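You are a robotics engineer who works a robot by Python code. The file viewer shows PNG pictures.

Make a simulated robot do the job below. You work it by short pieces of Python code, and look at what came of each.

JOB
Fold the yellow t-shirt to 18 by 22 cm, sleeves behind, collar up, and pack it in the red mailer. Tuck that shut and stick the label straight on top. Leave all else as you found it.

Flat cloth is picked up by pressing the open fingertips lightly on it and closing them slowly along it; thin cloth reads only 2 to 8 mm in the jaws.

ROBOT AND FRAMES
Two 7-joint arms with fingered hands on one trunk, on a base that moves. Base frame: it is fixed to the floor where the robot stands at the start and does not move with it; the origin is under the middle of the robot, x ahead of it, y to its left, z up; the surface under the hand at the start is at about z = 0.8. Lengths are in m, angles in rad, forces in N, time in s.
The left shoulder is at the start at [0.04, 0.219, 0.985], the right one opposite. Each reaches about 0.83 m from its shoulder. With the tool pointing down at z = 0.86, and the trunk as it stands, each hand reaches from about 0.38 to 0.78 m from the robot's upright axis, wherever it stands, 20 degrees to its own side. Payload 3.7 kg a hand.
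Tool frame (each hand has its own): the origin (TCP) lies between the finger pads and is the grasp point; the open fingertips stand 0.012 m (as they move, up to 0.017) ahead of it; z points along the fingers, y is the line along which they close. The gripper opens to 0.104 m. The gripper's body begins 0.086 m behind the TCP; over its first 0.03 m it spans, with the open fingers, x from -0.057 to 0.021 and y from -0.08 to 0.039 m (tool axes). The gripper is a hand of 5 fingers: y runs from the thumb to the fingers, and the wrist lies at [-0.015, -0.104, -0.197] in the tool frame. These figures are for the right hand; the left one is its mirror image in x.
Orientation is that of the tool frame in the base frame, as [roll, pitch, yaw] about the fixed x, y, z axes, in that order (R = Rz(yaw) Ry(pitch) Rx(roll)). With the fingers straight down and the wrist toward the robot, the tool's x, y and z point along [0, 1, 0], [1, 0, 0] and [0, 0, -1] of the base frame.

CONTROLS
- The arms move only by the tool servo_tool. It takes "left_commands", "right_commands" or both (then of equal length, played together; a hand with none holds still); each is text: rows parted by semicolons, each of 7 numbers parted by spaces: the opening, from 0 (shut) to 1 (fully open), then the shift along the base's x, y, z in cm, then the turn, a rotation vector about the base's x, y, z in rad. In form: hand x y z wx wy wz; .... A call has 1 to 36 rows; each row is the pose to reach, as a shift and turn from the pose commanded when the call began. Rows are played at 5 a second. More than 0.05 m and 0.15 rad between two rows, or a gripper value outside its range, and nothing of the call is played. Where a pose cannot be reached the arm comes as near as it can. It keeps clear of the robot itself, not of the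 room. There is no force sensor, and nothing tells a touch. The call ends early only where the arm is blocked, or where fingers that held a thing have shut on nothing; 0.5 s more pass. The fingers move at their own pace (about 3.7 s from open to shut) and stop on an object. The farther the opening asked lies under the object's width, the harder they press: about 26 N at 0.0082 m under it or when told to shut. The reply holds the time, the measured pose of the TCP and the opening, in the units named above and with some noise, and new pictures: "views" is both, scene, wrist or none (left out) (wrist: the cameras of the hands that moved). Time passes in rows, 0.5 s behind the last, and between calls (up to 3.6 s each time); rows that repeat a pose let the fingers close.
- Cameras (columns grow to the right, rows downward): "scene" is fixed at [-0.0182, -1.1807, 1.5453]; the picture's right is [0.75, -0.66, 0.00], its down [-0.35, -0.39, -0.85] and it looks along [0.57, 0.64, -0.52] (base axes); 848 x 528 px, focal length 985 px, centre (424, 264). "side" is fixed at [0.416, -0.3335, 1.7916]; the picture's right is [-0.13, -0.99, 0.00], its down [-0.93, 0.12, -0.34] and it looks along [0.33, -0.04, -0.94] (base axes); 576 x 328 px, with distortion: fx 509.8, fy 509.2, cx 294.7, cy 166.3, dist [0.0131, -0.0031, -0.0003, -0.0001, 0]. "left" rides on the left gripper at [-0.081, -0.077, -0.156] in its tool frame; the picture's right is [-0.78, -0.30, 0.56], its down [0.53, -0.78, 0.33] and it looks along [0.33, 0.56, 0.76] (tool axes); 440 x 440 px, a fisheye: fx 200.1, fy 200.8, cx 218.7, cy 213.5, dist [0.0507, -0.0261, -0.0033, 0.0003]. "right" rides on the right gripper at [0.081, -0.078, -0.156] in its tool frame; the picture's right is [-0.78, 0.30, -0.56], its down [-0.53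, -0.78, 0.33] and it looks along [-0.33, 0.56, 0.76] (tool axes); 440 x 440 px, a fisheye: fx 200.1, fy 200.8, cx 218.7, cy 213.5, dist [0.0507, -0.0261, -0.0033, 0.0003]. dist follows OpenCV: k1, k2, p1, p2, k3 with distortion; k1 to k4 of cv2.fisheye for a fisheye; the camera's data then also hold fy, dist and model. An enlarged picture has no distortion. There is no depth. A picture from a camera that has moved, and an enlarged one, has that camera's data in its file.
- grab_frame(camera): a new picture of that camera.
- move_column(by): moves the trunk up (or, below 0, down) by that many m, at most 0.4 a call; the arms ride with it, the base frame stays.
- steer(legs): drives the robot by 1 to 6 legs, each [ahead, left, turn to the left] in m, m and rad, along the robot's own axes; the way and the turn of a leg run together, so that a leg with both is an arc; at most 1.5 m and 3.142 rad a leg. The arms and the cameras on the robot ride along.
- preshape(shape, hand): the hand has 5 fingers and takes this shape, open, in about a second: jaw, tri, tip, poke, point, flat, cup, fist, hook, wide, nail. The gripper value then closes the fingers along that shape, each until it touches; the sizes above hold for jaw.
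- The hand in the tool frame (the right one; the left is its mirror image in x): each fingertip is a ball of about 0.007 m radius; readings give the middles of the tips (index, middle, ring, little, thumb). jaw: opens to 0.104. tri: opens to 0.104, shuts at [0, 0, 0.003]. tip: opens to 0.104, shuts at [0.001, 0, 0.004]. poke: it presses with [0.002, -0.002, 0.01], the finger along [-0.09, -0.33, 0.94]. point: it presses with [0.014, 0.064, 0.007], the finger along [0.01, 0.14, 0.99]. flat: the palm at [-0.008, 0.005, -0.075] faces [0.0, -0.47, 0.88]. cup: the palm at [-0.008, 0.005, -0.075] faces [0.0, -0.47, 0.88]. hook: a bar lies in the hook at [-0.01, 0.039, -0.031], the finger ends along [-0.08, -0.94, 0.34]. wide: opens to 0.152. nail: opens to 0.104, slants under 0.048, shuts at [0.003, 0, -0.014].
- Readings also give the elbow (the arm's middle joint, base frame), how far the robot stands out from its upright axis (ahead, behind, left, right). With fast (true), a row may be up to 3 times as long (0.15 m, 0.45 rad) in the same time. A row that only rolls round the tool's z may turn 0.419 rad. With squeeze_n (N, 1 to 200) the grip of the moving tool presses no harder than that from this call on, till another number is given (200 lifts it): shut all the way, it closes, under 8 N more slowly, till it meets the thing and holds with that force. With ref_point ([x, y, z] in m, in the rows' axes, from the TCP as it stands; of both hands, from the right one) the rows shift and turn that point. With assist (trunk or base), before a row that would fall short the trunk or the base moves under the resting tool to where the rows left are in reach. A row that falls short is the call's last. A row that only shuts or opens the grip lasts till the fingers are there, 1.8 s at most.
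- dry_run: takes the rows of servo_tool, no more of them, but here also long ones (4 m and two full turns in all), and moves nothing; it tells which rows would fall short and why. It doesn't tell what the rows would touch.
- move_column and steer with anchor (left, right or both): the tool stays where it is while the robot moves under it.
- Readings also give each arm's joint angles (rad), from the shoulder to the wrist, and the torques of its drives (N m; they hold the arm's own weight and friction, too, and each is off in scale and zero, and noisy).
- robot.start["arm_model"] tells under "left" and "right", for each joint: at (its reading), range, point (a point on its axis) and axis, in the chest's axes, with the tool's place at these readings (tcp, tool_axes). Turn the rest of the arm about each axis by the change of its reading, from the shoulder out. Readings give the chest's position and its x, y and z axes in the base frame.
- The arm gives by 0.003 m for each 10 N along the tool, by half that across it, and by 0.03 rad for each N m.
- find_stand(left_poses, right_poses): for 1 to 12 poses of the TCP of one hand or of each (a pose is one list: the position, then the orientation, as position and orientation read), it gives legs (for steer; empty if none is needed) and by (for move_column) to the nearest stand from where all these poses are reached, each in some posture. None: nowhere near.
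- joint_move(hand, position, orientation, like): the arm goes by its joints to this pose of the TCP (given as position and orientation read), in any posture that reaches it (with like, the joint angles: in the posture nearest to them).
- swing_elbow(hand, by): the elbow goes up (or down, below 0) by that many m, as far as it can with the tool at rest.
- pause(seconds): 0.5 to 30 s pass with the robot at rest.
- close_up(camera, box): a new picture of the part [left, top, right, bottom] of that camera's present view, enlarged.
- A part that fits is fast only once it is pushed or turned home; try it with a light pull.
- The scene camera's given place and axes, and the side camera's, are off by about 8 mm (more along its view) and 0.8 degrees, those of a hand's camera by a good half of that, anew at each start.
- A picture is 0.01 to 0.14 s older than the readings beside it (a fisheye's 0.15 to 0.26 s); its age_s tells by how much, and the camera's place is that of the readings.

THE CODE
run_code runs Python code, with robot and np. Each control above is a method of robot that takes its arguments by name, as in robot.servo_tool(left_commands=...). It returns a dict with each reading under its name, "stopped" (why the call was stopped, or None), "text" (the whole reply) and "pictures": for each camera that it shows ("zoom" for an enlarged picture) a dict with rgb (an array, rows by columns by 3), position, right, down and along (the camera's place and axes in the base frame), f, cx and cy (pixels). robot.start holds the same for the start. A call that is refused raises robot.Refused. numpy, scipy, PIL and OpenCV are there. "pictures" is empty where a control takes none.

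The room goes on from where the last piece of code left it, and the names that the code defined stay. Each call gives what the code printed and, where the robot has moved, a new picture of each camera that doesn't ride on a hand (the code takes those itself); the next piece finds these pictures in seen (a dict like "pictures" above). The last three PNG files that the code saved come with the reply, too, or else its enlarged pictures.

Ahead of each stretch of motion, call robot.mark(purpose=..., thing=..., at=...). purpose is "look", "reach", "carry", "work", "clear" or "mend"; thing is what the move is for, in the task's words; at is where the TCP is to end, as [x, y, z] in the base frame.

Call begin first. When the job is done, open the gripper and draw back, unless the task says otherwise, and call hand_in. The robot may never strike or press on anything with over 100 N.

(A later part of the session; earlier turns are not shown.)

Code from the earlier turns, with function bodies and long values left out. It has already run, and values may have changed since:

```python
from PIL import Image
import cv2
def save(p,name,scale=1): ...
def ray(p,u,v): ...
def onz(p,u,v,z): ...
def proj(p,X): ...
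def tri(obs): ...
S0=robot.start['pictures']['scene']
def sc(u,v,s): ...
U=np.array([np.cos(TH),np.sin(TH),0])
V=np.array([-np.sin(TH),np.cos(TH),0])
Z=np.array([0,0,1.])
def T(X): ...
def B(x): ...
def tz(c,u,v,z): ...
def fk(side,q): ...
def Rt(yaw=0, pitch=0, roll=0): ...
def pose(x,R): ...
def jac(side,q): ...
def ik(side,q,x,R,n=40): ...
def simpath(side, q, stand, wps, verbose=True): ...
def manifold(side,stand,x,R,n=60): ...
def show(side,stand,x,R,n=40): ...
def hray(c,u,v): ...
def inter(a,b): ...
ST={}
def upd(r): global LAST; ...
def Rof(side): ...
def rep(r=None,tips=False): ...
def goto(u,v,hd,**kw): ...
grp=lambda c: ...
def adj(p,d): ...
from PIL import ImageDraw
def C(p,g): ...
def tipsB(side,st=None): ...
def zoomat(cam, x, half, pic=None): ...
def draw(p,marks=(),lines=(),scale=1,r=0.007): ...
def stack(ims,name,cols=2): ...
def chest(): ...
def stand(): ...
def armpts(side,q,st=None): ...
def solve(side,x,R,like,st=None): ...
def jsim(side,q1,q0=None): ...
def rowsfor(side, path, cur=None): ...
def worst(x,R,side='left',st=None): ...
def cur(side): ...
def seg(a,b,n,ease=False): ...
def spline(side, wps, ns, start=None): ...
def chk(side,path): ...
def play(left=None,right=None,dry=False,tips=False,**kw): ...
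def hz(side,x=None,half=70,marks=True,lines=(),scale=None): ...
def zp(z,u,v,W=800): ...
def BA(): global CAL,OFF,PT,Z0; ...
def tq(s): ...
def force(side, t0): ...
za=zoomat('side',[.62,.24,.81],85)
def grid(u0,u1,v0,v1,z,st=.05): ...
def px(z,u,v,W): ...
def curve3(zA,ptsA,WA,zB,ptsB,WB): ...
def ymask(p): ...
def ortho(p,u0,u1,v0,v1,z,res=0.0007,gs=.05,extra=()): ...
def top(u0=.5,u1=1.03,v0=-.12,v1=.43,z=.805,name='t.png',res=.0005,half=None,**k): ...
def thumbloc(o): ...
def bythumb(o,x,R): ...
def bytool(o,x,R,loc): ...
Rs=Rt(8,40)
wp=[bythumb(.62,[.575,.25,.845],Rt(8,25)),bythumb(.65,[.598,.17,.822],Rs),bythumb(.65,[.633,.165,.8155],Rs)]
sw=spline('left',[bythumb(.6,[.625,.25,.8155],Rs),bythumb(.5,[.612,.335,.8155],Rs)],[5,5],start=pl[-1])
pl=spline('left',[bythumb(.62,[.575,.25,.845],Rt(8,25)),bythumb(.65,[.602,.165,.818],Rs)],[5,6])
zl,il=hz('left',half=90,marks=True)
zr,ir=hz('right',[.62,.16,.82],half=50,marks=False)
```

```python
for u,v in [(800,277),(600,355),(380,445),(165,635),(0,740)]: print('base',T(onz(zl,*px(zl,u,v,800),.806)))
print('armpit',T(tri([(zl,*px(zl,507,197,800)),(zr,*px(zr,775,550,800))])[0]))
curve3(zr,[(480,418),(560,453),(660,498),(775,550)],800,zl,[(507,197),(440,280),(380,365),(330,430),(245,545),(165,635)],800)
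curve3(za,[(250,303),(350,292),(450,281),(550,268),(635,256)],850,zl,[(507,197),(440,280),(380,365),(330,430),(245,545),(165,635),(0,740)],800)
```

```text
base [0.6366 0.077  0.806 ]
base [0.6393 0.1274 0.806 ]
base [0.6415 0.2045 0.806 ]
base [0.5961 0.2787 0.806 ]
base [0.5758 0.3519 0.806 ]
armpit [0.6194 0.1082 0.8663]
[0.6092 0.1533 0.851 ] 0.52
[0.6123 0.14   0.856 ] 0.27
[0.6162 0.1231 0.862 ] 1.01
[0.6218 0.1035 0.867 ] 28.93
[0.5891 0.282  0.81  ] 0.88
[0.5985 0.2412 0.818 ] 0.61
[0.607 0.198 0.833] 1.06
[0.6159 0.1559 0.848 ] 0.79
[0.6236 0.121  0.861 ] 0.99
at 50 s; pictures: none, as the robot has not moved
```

```python
pl=spline('left',[bythumb(.65,[.625,.178,.815],Rs),bythumb(.6,[.626,.25,.8145],Rs),bythumb(.55,[.62,.325,.8145],Rs)],[3,5,6])
r=play(pl,None,tips=True)
zl,il=hz('left',half=90,marks=True);zr,ir=hz('right',[.62,.29,.82],half=50,marks=False);stack([il,ir],'a.png')
```

```text
t 53.5 base [ 0.1472 -0.1419] hd 16.2 chest z 1.0439 out [0.65, 0.41, 0.47, 0.31]
  left [0.6449 0.3294 0.8412] op 0.0571 elb [0.175 0.277 0.801] q [ 0.33  0.59 -0.04  1.81  0.59 -0.73  0.06]
     tips [[-0.0063, 0.0364, 0.0038], [0.011, 0.0362, 0.0042], [0.0286, 0.0357, 0.0], [0.0423, 0.0377, -0.0112], [0.0006, -0.0373, 0.0028]] tq [11.15, 8.46, 6.48, 6.09, -0.1, 1.23, -0.04]
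  right [0.6246 0.048  0.8926] op 0.005 elb [ 0.557 -0.287  1.091] q [ 1.72  0.18 -1.6   1.63  1.07 -1.51  1.51]
     tips [[0.0015, 0.0111, 0.0045], [-0.0118, 0.0085, 0.0014], [-0.0283, 0.006, 0.0004], [-0.0437, 0.0069, -0.012], [-0.0028, -0.0028, 0.0007]] tq [18.95, 1.43, 4.74, -0.81, -0.8, 0.05, -0.06]
   left err mm [-1.   0.8  0.9] rot [-0.     0.004  0.   ]
at 54 s; pictures: scene, side, a.png
```

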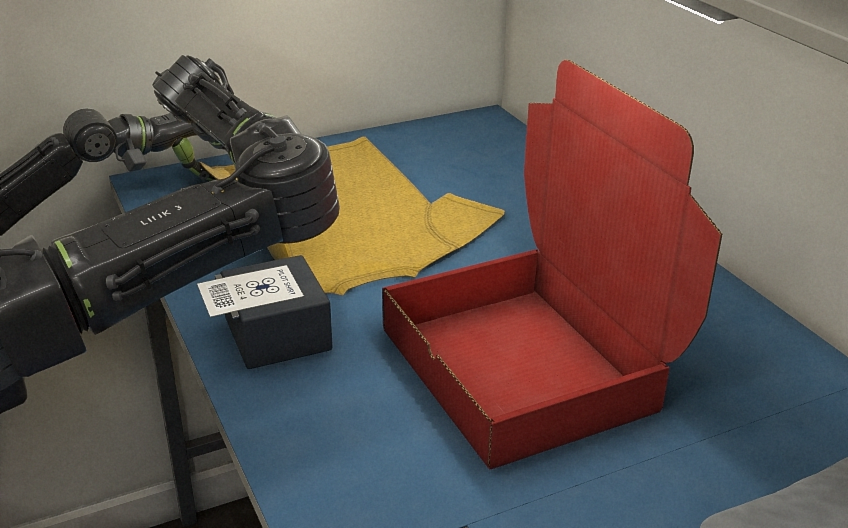

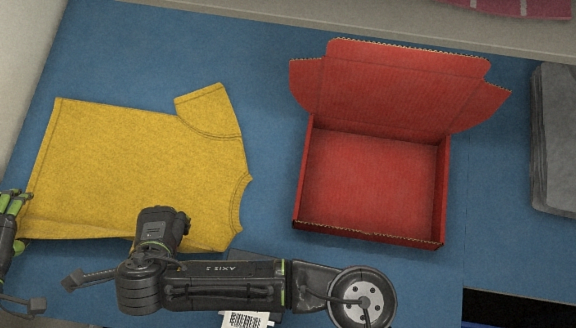

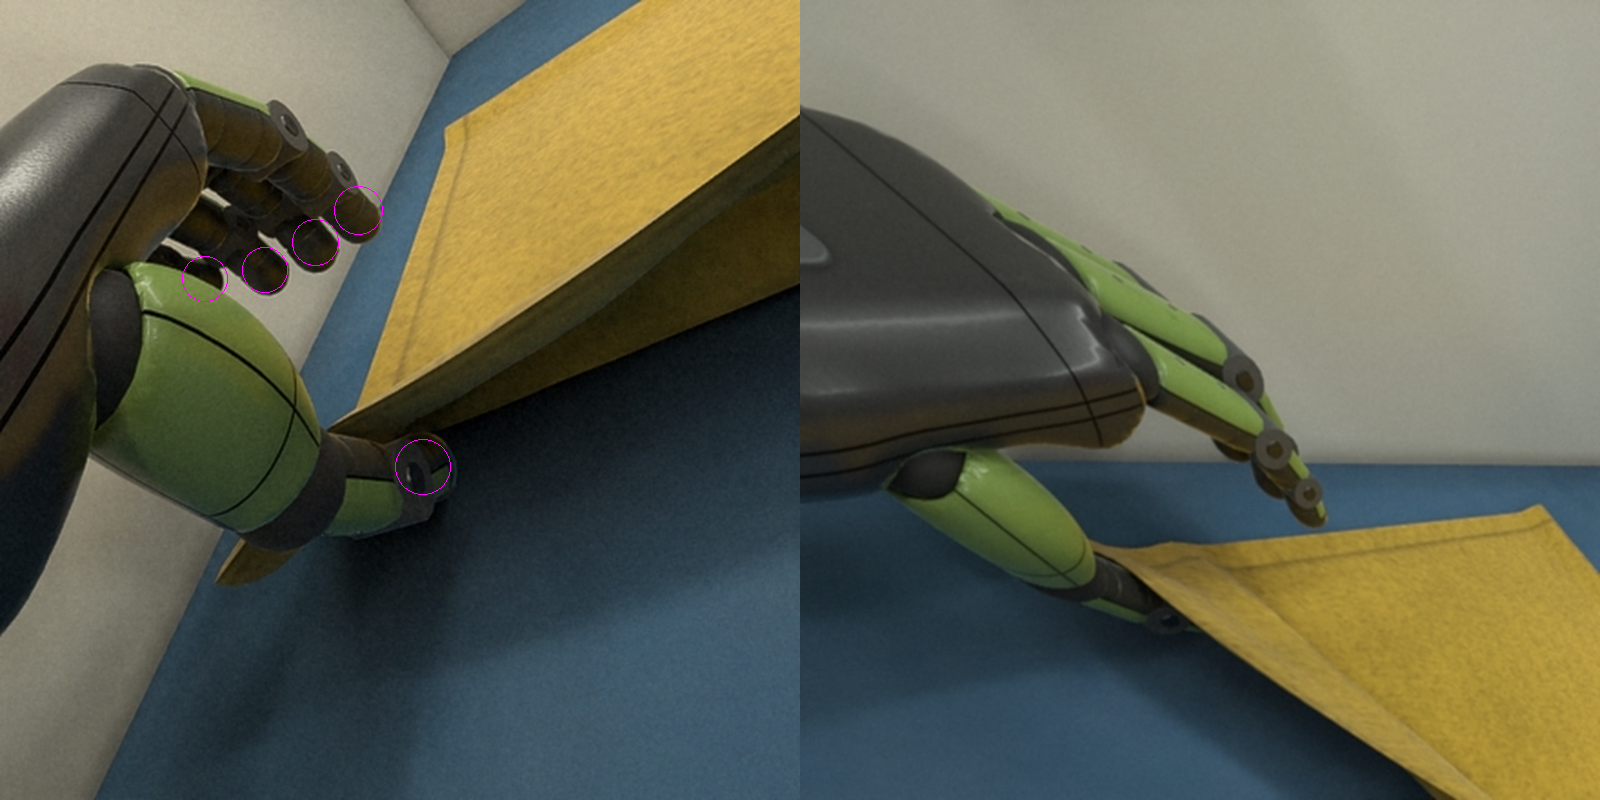

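```python
pl=spline('left',[bythumb(.4,[.608,.336,.825],Rs),bythumb(0,[.607,.338,.828],Rt(8,30))],[4,8])
r=play(pl+[pl[-1]]*2,None,tips=True)
zl,il=hz('left',half=90,marks=False);zr,ir=hz('right',[.62,.29,.82],half=50,marks=False);stack([il,ir],'a.png')
```

```text
t 56.9 base [ 0.1472 -0.1419] hd 16.2 chest z 1.0439 out [0.61, 0.41, 0.5, 0.31]
  left [0.6117 0.3397 0.8346] op 0.0 elb [0.162 0.302 0.821] q [ 0.33  0.7  -0.04  1.86  0.68 -0.93  0.11]
     tips [[-0.0071, 0.0049, 0.0046], [0.0106, 0.0029, 0.005], [0.0282, -0.0004, -0.0007], [0.0425, 0.0017, -0.012], [0.0002, -0.0085, 0.0036]] tq [10.33, 9.36, 7.06, 4.73, -0.1, 1.23, -0.18]
  right [0.6246 0.048  0.8926] op 0.005 elb [ 0.557 -0.287  1.091] q [ 1.72  0.18 -1.6   1.63  1.07 -1.51  1.5 ]
     tips [[0.0015, 0.0111, 0.0045], [-0.0118, 0.0085, 0.0014], [-0.0283, 0.006, 0.0004], [-0.0437, 0.0069, -0.012], [-0.0028, -0.0028, 0.0007]] tq [18.99, 0.66, 4.66, -1.04, -0.76, 0.02, -0.05]
   left err mm [-0.6  1.   0. ] rot [-0.004 -0.001  0.001]
at 58 s; pictures: scene, side, a.png
```

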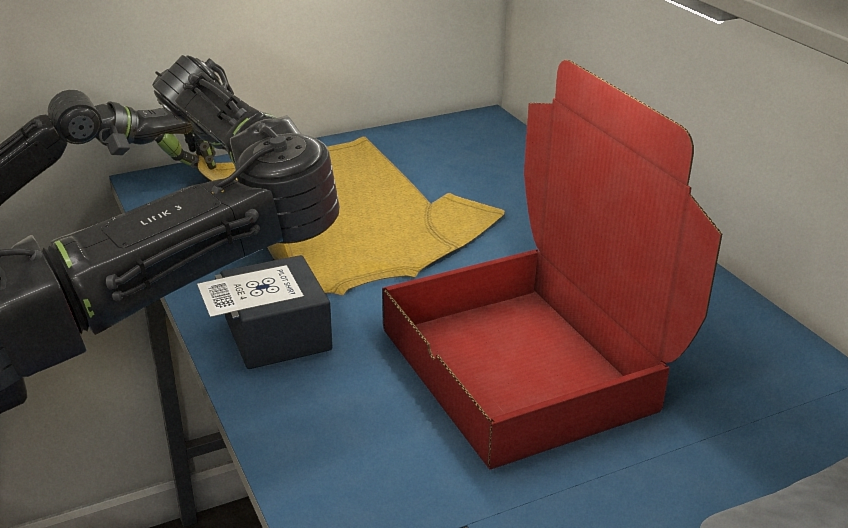

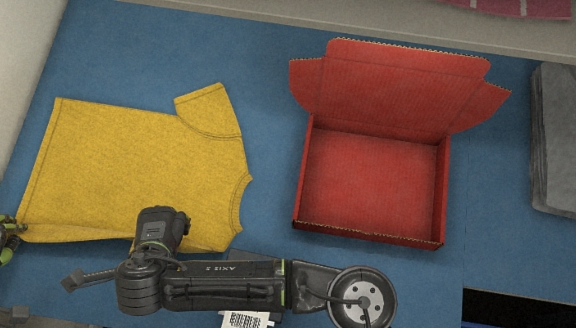

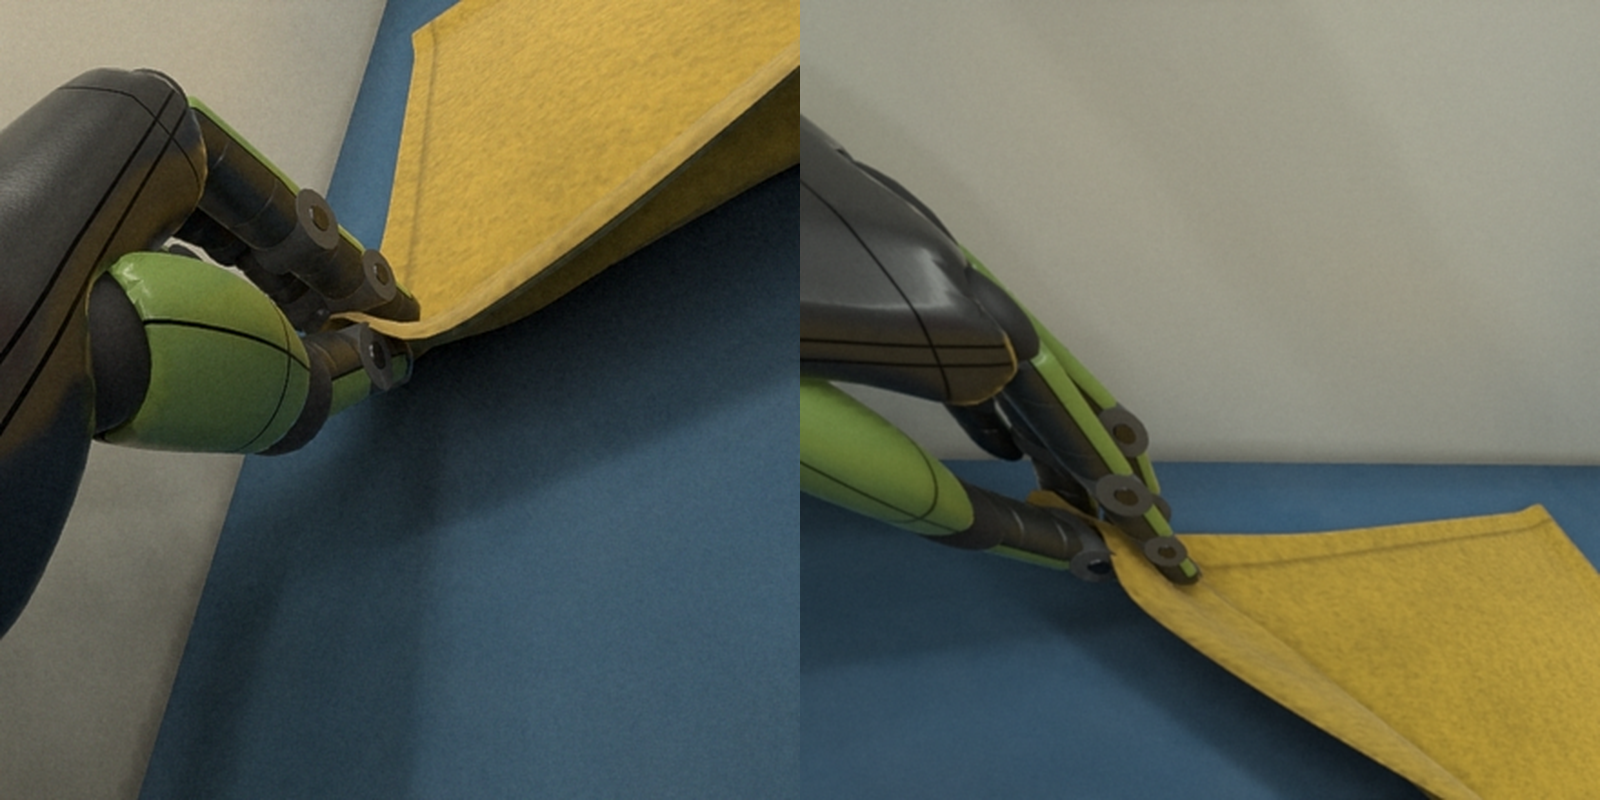

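```python
robot.mark(purpose='work',thing='yellow t-shirt: fold the near side',at=list(map(float,B([.688,.34,.829]))))
pl=spline('left',[(0,[.635,.342,.857],Rt(8,12)),(0,[.665,.343,.855],Rt(8,-2)),(0,[.688,.342,.83],Rt(8,-12))],[4,4,5])
pr=spline('right',[(0,[.648,.048,.895],Rt(15)),(0,[.70,.048,.877],Rt(15,-4)),(0,[.733,.048,.828],Rt(15,-8))],[4,4,5])
play(pl,pr,dry=True)
simpath('left',ST['left_joint angles'],stand(),[(w[1],w[2]) for w in pl[3::3]])
r=play(pl,pr,tips=True)
zl,il=hz('left',[.68,.28,.81],half=100,marks=False);zr,ir=hz('right',[.68,.1,.81],half=100,marks=False);stack([il,ir],'a.png');zz=top()
```

```text
13 rows {'left': (np.float64(0.01), 0.079), 'right': (np.float64(0.016), 0.017)} ['every row is in reach', 'left fingertips at the last pose, as now bent (base frame): [[0.758, 0.128, 0.824], [0.759, 0.145, 0.826], [0.76, 0.163, 0.83], [0.766, 0.177, 0.841], [0.75, 0.136, 0.828]]'] worst elbow v 0.397
left [0.64 0.34 0.86] err 0.000 0.00 elb [0.24 0.32 0.87] maxv 0.32 wr [0.49 0.34 1.03] [ 0.7  0.7 -0.3  1.6  0.7 -1.3  0.1]
left [0.66 0.34 0.86] err 0.000 0.00 elb [0.29 0.31 0.91] maxv 0.32 wr [0.55 0.34 1.05] [ 1.   0.6 -0.4  1.4  0.7 -1.5  0.1]
left [0.68 0.34 0.85] err 0.000 0.00 elb [0.33 0.3  0.93] maxv 0.30 wr [0.59 0.35 1.06] [ 1.1  0.5 -0.4  1.1  0.7 -1.5 -0. ]
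left [0.69 0.34 0.83] err 0.000 0.00 elb [0.36 0.28 0.95] maxv 0.29 wr [0.63 0.35 1.04] [ 1.2  0.4 -0.5  0.9  0.7 -1.5 -0.1]
t 61.4 base [ 0.1472 -0.1419] hd 16.2 chest z 1.0429 out [0.72, 0.41, 0.42, 0.3]
  left [0.6881 0.3428 0.8298] op 0.0 elb [0.354 0.279 0.95 ] q [ 1.18  0.44 -0.48  0.91  0.7  -1.52 -0.06]
     tips [[-0.0071, 0.0049, 0.0046], [0.0093, 0.0043, 0.0044], [0.0282, -0.0004, -0.0007], [0.0425, 0.0017, -0.012], [0.0012, -0.0049, 0.0028]] tq [17.71, 4.75, 5.49, 5.52, -0.07, 0.61, -0.23]
  right [0.7331 0.0482 0.8269] op 0.005 elb [ 0.555 -0.262  1.045] q [ 1.58  0.1  -1.6   1.08  1.15 -1.28  1.08]
     tips [[0.0015, 0.0111, 0.0045], [-0.0118, 0.0085, 0.0014], [-0.0283, 0.006, 0.0004], [-0.0437, 0.0069, -0.012], [-0.0028, -0.0028, 0.0007]] tq [21.99, 0.76, 4.08, -0.49, -0.59, 0.29, -0.05]
   left err mm [ 0.1  0.8 -0.2] rot [-0.002 -0.002  0.002]
   right err mm [ 0.1  0.2 -1.1] rot [ 0.003 -0.     0.001]
at 61 s; pictures: scene, side, a.png, t.png
```

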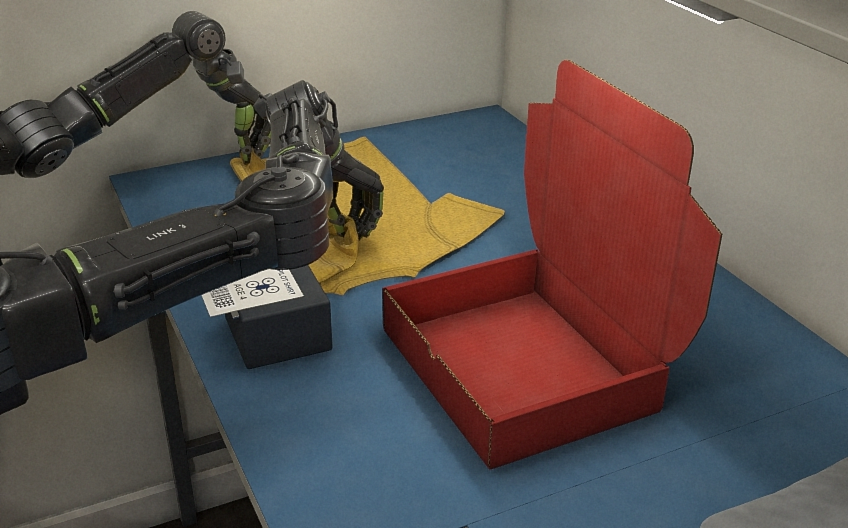

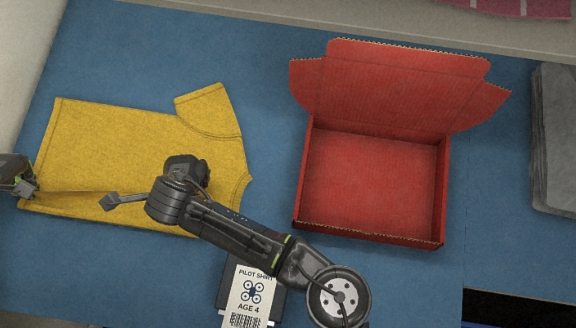

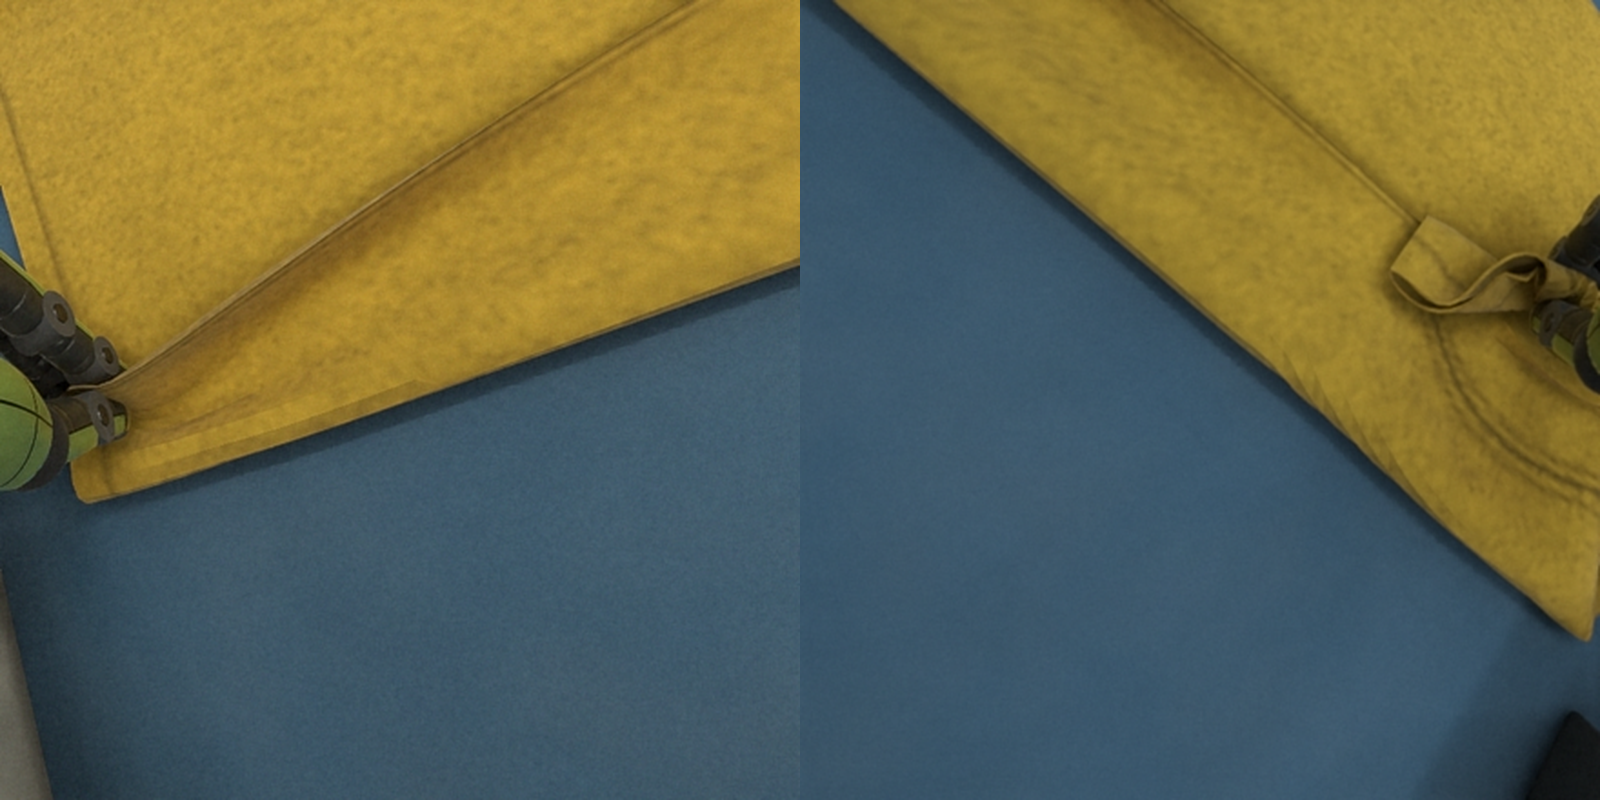

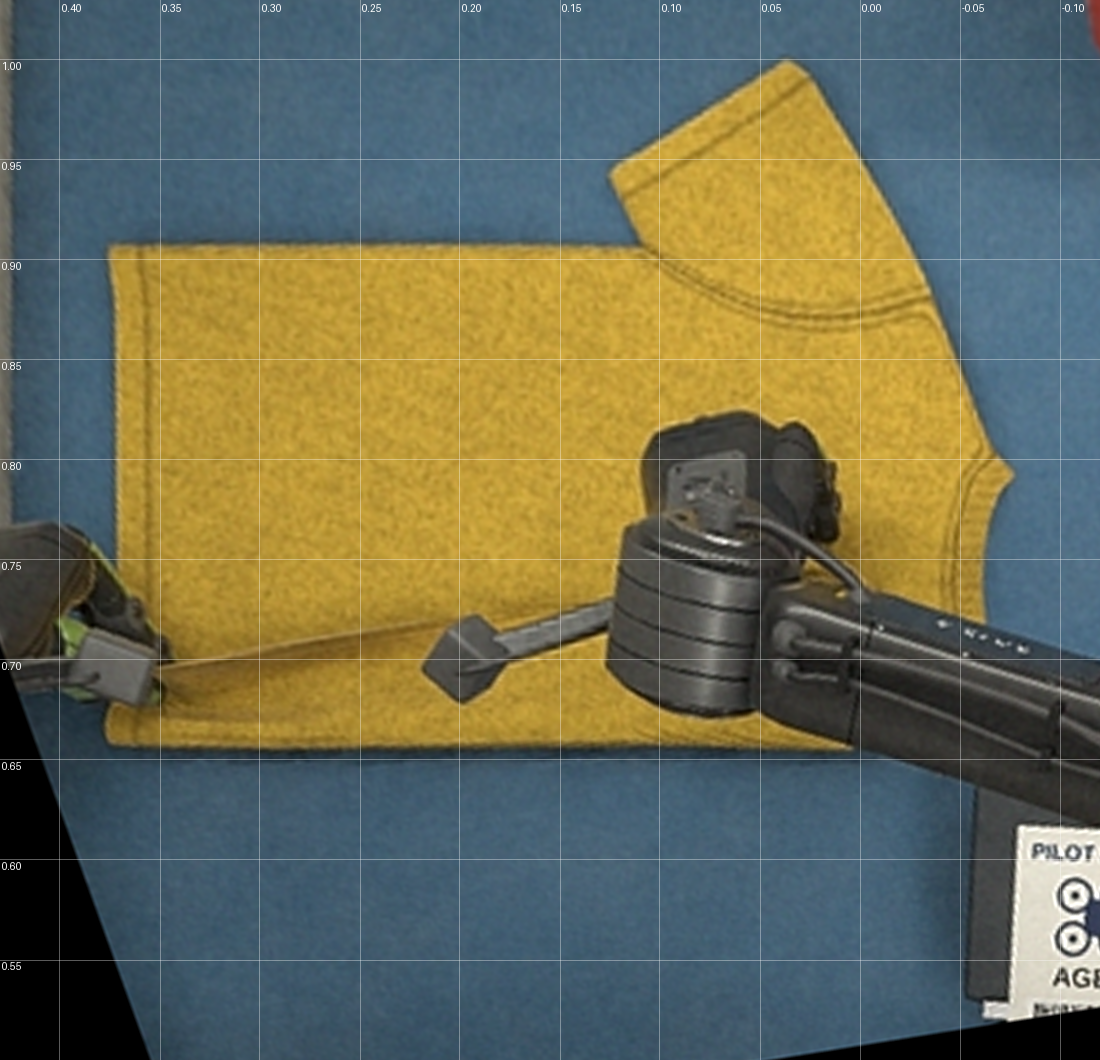

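```python
robot.mark(purpose='clear',thing='yellow t-shirt: let go of the near side',at=list(map(float,B([.75,.33,.87]))))
pl=spline('left',[(0,[.682,.341,.828],Rt(8,-10)),bythumb(.4,[.677,.339,.826],Rt(8,5)),bythumb(.55,[.705,.338,.828],Rt(8,8)),bythumb(.55,[.72,.33,.865],Rt(8,8))],[2,8,4,3])
pr=spline('right',[(0,[.727,.048,.826],Rt(15,-6)),bythumb(.4,[.722,.046,.822],Rt(15,8)),bythumb(.55,[.755,.046,.823],Rt(15,14)),bythumb(.55,[.765,.046,.865],Rt(15,14))],[2,8,4,3])
play(pl,pr,dry=True)
r=play(pl[:10],pr[:10],tips=False)
zl,il=hz('left',half=80,marks=False);zr,ir=hz('right',half=80,marks=False);z3=zoomat('scene',[.74,.04,.82],70);stack([il,ir,draw(z3,scale=800/848)],'a.png')
```

```text
17 rows {'left': (np.float64(0.018), 0.033), 'right': (np.float64(0.019), 0.031)} ['every row is in reach', 'left fingertips at the last pose, as now bent (base frame): [[0.823, 0.102, 0.869], [0.825, 0.119, 0.869], [0.823, 0.137, 0.873], [0.825, 0.152, 0.885], [0.815, 0.111, 0.87]]'] worst elbow v 0.351
t 63.8 base [ 0.1472 -0.1419] hd 16.2 chest z 1.0441 out [0.73, 0.4, 0.44, 0.32]
  left [0.7043 0.3423 0.8317] op 0.0417 elb [0.315 0.291 0.904] q [ 0.98  0.52 -0.39  1.21  0.68 -1.3   0.01]
  right [0.7491 0.0535 0.8286] op 0.0395 elb [ 0.559 -0.281  1.046] q [ 1.58  0.16 -1.7   1.29  0.84 -1.19  1.36]
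   left err mm [-0.8 -0.6  0.2] rot [ 0.002 -0.002  0.002]
   right err mm [-0.   0.2 -0.4] rot [ 0.003 -0.001  0.002]
at 64 s; pictures: scene, side, a.png
```

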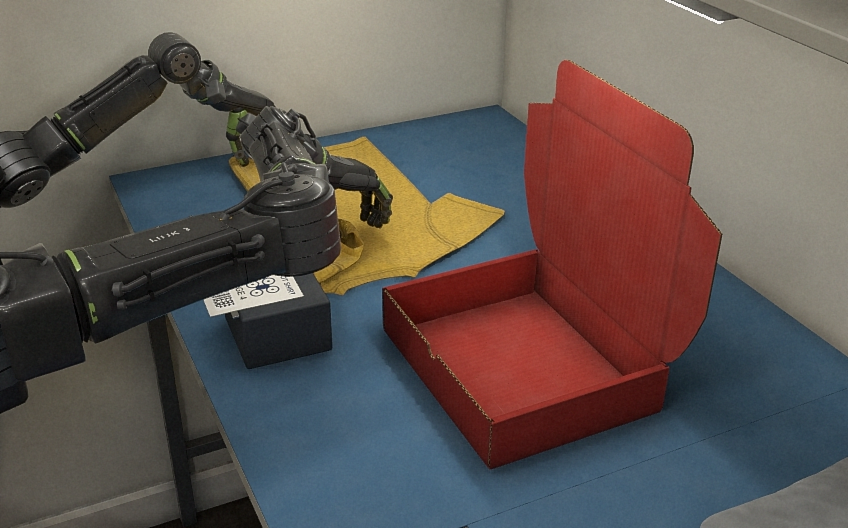

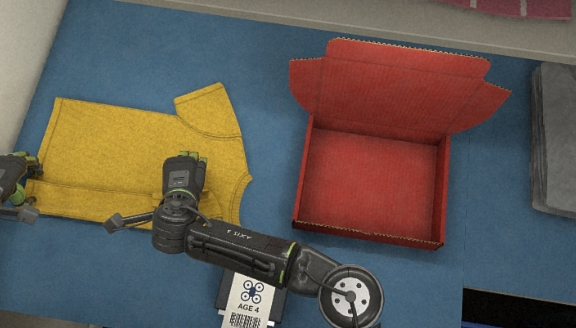

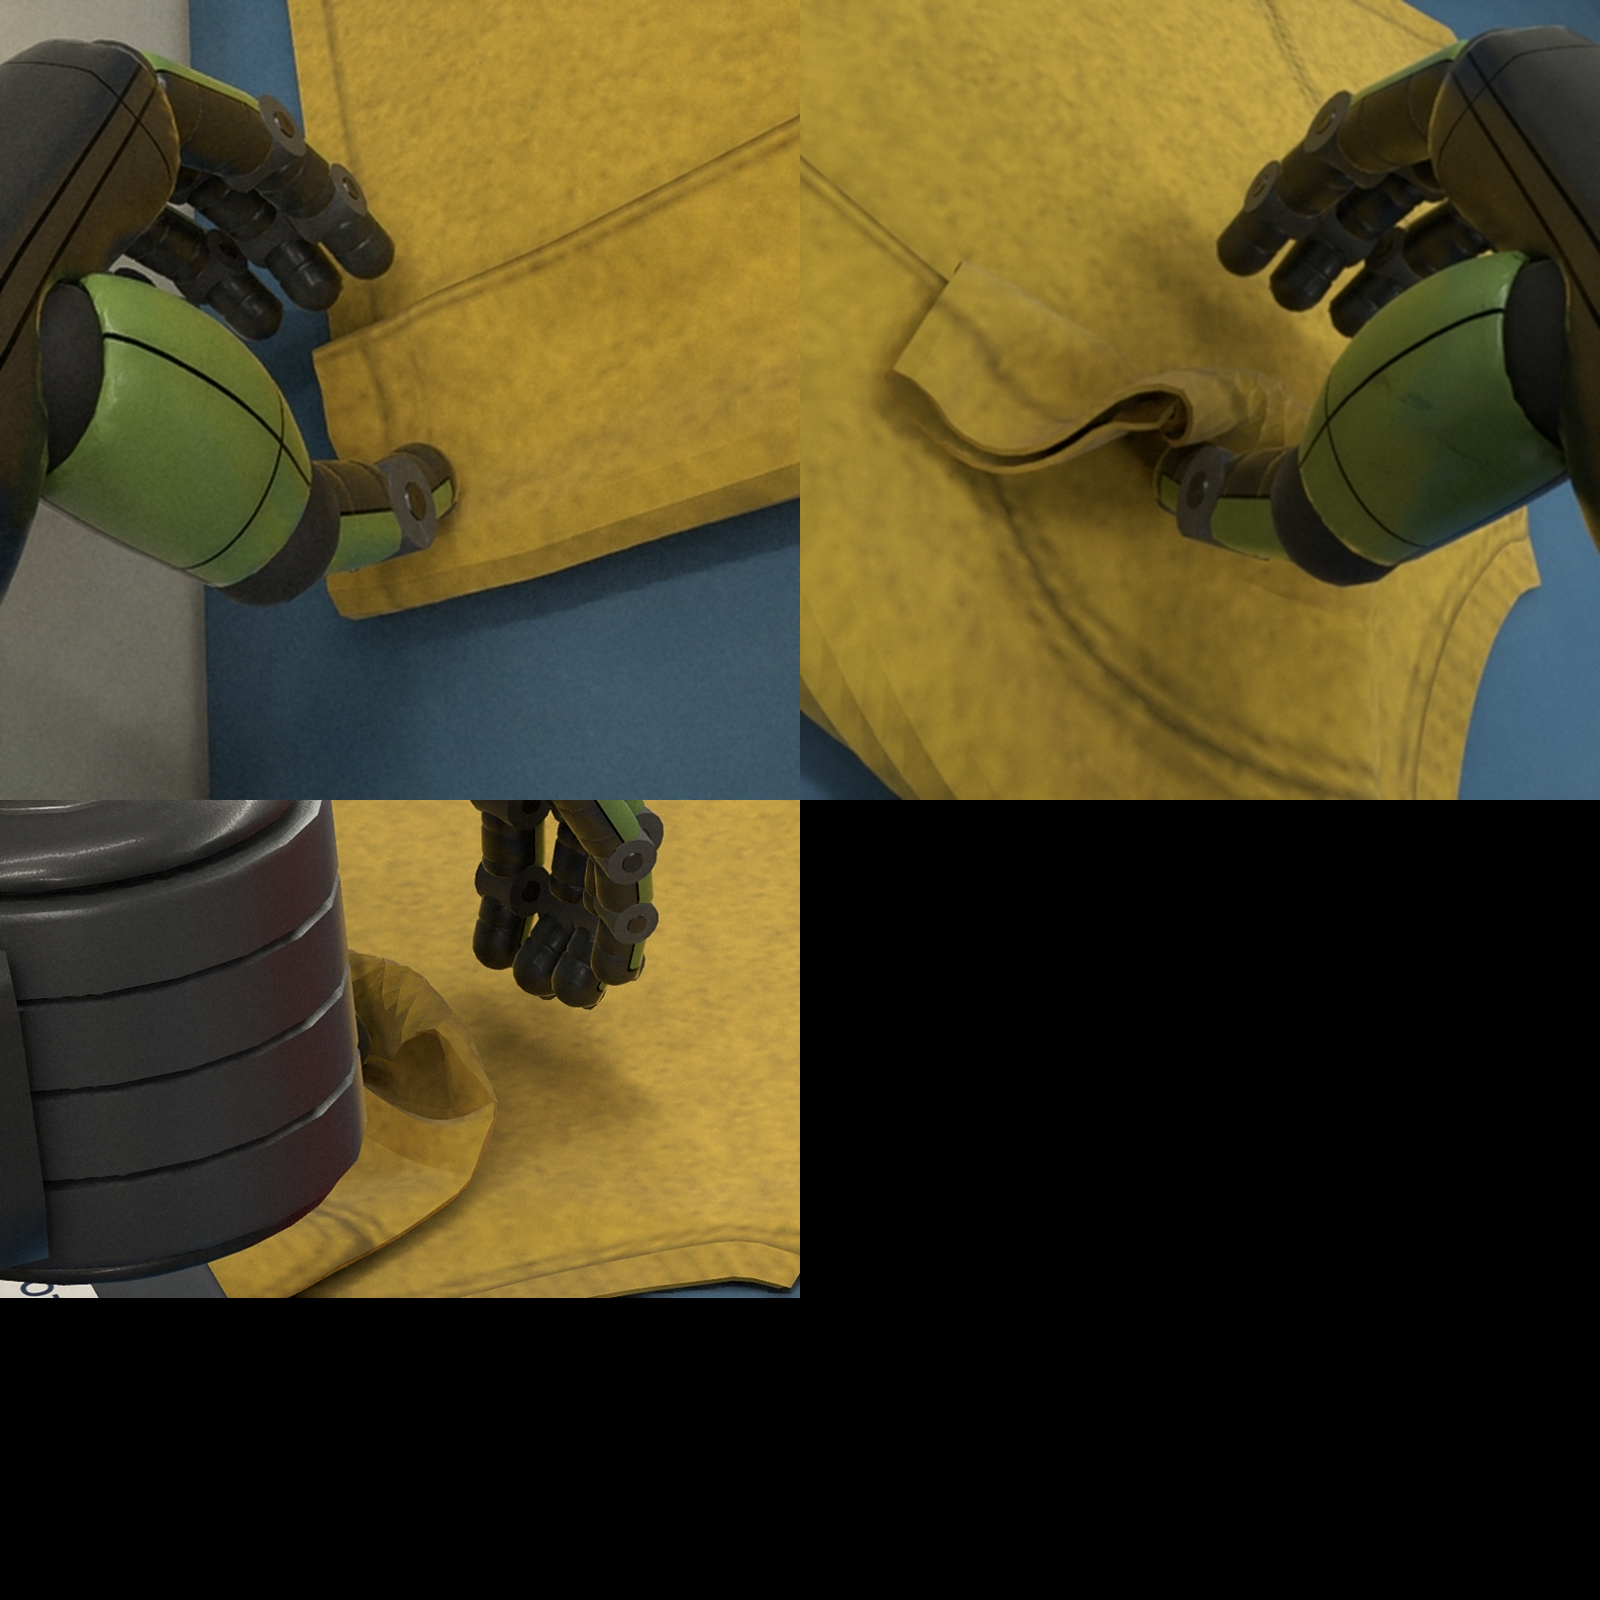

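```python
pl=spline('left',[(.5,[.71,.338,.86],Rt(8,5)),(.55,[.715,.325,.885],Rt(8,5))],[4,4])
pr=spline('right',[bythumb(.5,[.755,.052,.823],Rt(15,14)),bythumb(.55,[.785,.056,.824],Rt(15,18))],[4,4])
play(pl,pr,dry=True)
r=play(pl,pr,tips=False)
zl,il=hz('left',[.73,.1,.81],half=60,marks=False);zr,ir=hz('right',half=100,marks=False);z3=zoomat('scene',[.76,.04,.82],70);stack([il,ir,draw(z3,scale=800/848)],'a.png')
```

```text
8 rows {'left': (np.float64(0.008), 0.0), 'right': (np.float64(0.01), 0.026)} ['every row is in reach', 'left fingertips at the last pose, as now bent (base frame): [[0.803, 0.102, 0.883], [0.806, 0.118, 0.884], [0.809, 0.135, 0.888], [0.813, 0.15, 0.9], [0.749, 0.116, 0.88]]'] worst elbow v 0.351
t 66.7 base [ 0.1472 -0.1419] hd 16.2 chest z 1.0424 out [0.76, 0.41, 0.43, 0.3]
  left [0.7144 0.3243 0.8853] op 0.0557 elb [0.337 0.286 0.929] q [ 1.1   0.48 -0.41  1.21  0.66 -1.41  0.05]
  right [0.8174 0.065  0.8373] op 0.0566 elb [ 0.555 -0.263  1.038] q [ 1.57  0.1  -1.74  1.07  0.7  -1.    1.36]
   left err mm [-0.6 -0.7  0.3] rot [0.004 0.    0.002]
   right err mm [-0.3  0.3 -0.9] rot [ 0.003 -0.001  0.003]
at 67 s; pictures: scene, side, a.png
```

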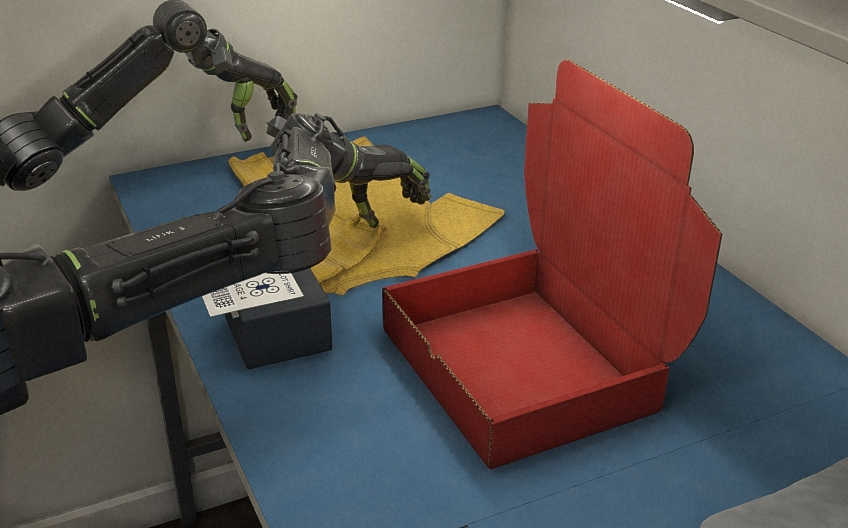

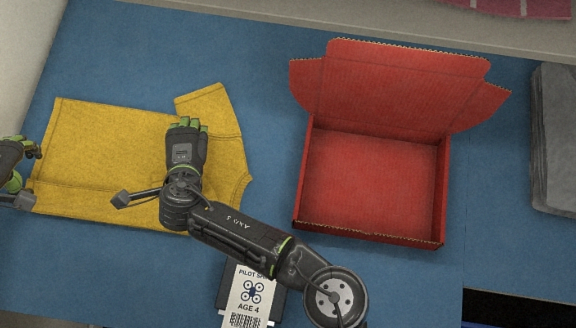

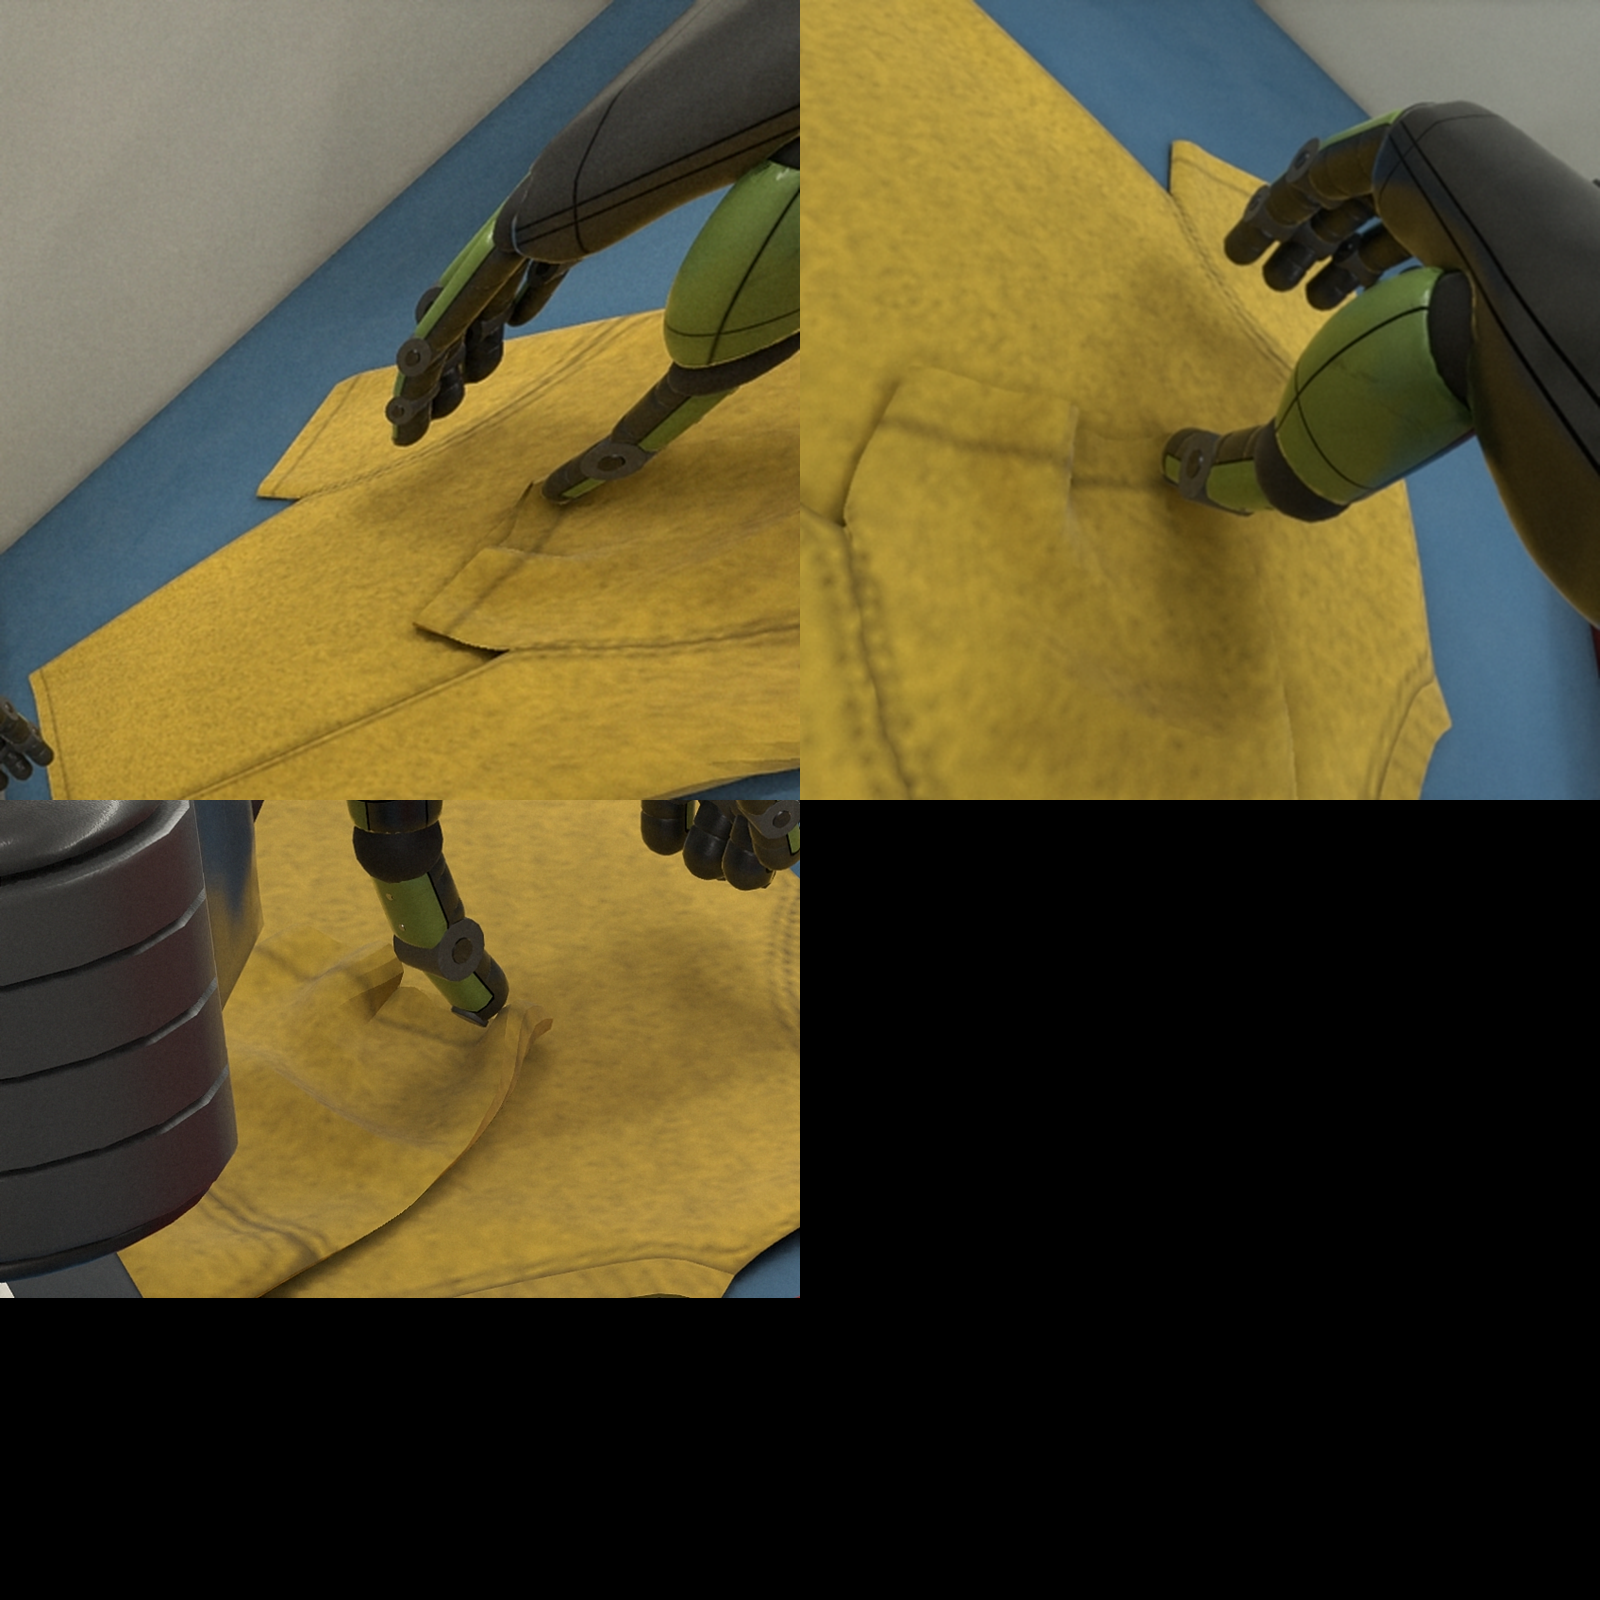

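```python
pr=spline('right',[bythumb(.55,[.805,.052,.827],Rt(17,20)),bythumb(.55,[.808,.048,.87],Rt(20,20))],[2,4])
r=play(None,pr)
x,y,h=ST['robot x, y, heading']
for uu in (1.0,1.1,1.15,1.2,1.3):
    f=robot.find_stand(right_poses=[pose([uu,.0,.815],Rt())]);print(uu,f['text'].replace('\n',' '))
    if f.get('legs'):
        l=f['legs'][0];print('   ->',T([x+l[0],y+l[1],0]))
for z in(.6,.7,.8,.9,1.0):
    print(z,[np.round(proj(C(S0,'S'),np.array([x+dx,y,z]))).tolist() for dx in(.05,.1,.15,.2)])
a=robot.grab_frame(camera='left')['pictures']['left'];b=robot.grab_frame(camera='right')['pictures']['right']
stack([draw(a,scale=2),draw(b,scale=2)],'a.png');zz=top()
```

```text
t 68.5 base [ 0.1472 -0.1419] hd 16.2 chest z 1.0429 out [0.78, 0.41, 0.43, 0.31]
  left [0.7145 0.3244 0.8851] op 0.0557 elb [0.337 0.286 0.93 ] q [ 1.1   0.48 -0.41  1.21  0.66 -1.41  0.05]
  right [0.8393 0.0593 0.8847] op 0.0566 elb [ 0.558 -0.276  1.06 ] q [ 1.63  0.14 -1.71  1.05  0.79 -0.92  1.2 ]
   right err mm [-0.1 -0.1 -0.6] rot [-0.002  0.001 -0.002]
1.0 legs: [[0.225, 0.15, 0.0]] by: 0.0
   -> [0.3211 0.0652 0.    ]
1.1 legs: [[0.225, 0.075, 0.0], [0.0, 0.0, 0.524]] by: 0.0
   -> [ 0.3421 -0.0067  0.    ]
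1.15 legs: [[0.3, 0.075, 0.0], [0.0, 0.0, 0.524]] by: 0.1
   -> [0.4141 0.0143 0.    ]
1.2 legs: [[0.3, 0.075, 0.0], [0.0, 0.0, 0.524]] by: 0.1
   -> [0.4141 0.0143 0.    ]
1.3 legs: None by: None
0.6 [[-5.0, 543.0], [34.0, 523.0], [72.0, 504.0], [107.0, 486.0]]
0.7 [[-24.0, 484.0], [18.0, 464.0], [57.0, 446.0], [95.0, 428.0]]
0.8 [[-44.0, 419.0], [-0.0, 401.0], [41.0, 383.0], [81.0, 366.0]]
0.9 [[-67.0, 348.0], [-20.0, 330.0], [24.0, 314.0], [65.0, 298.0]]
1.0 [[-92.0, 270.0], [-42.0, 253.0], [5.0, 238.0], [49.0, 223.0]]
at 69 s; pictures: scene, side, a.png, t.png
```

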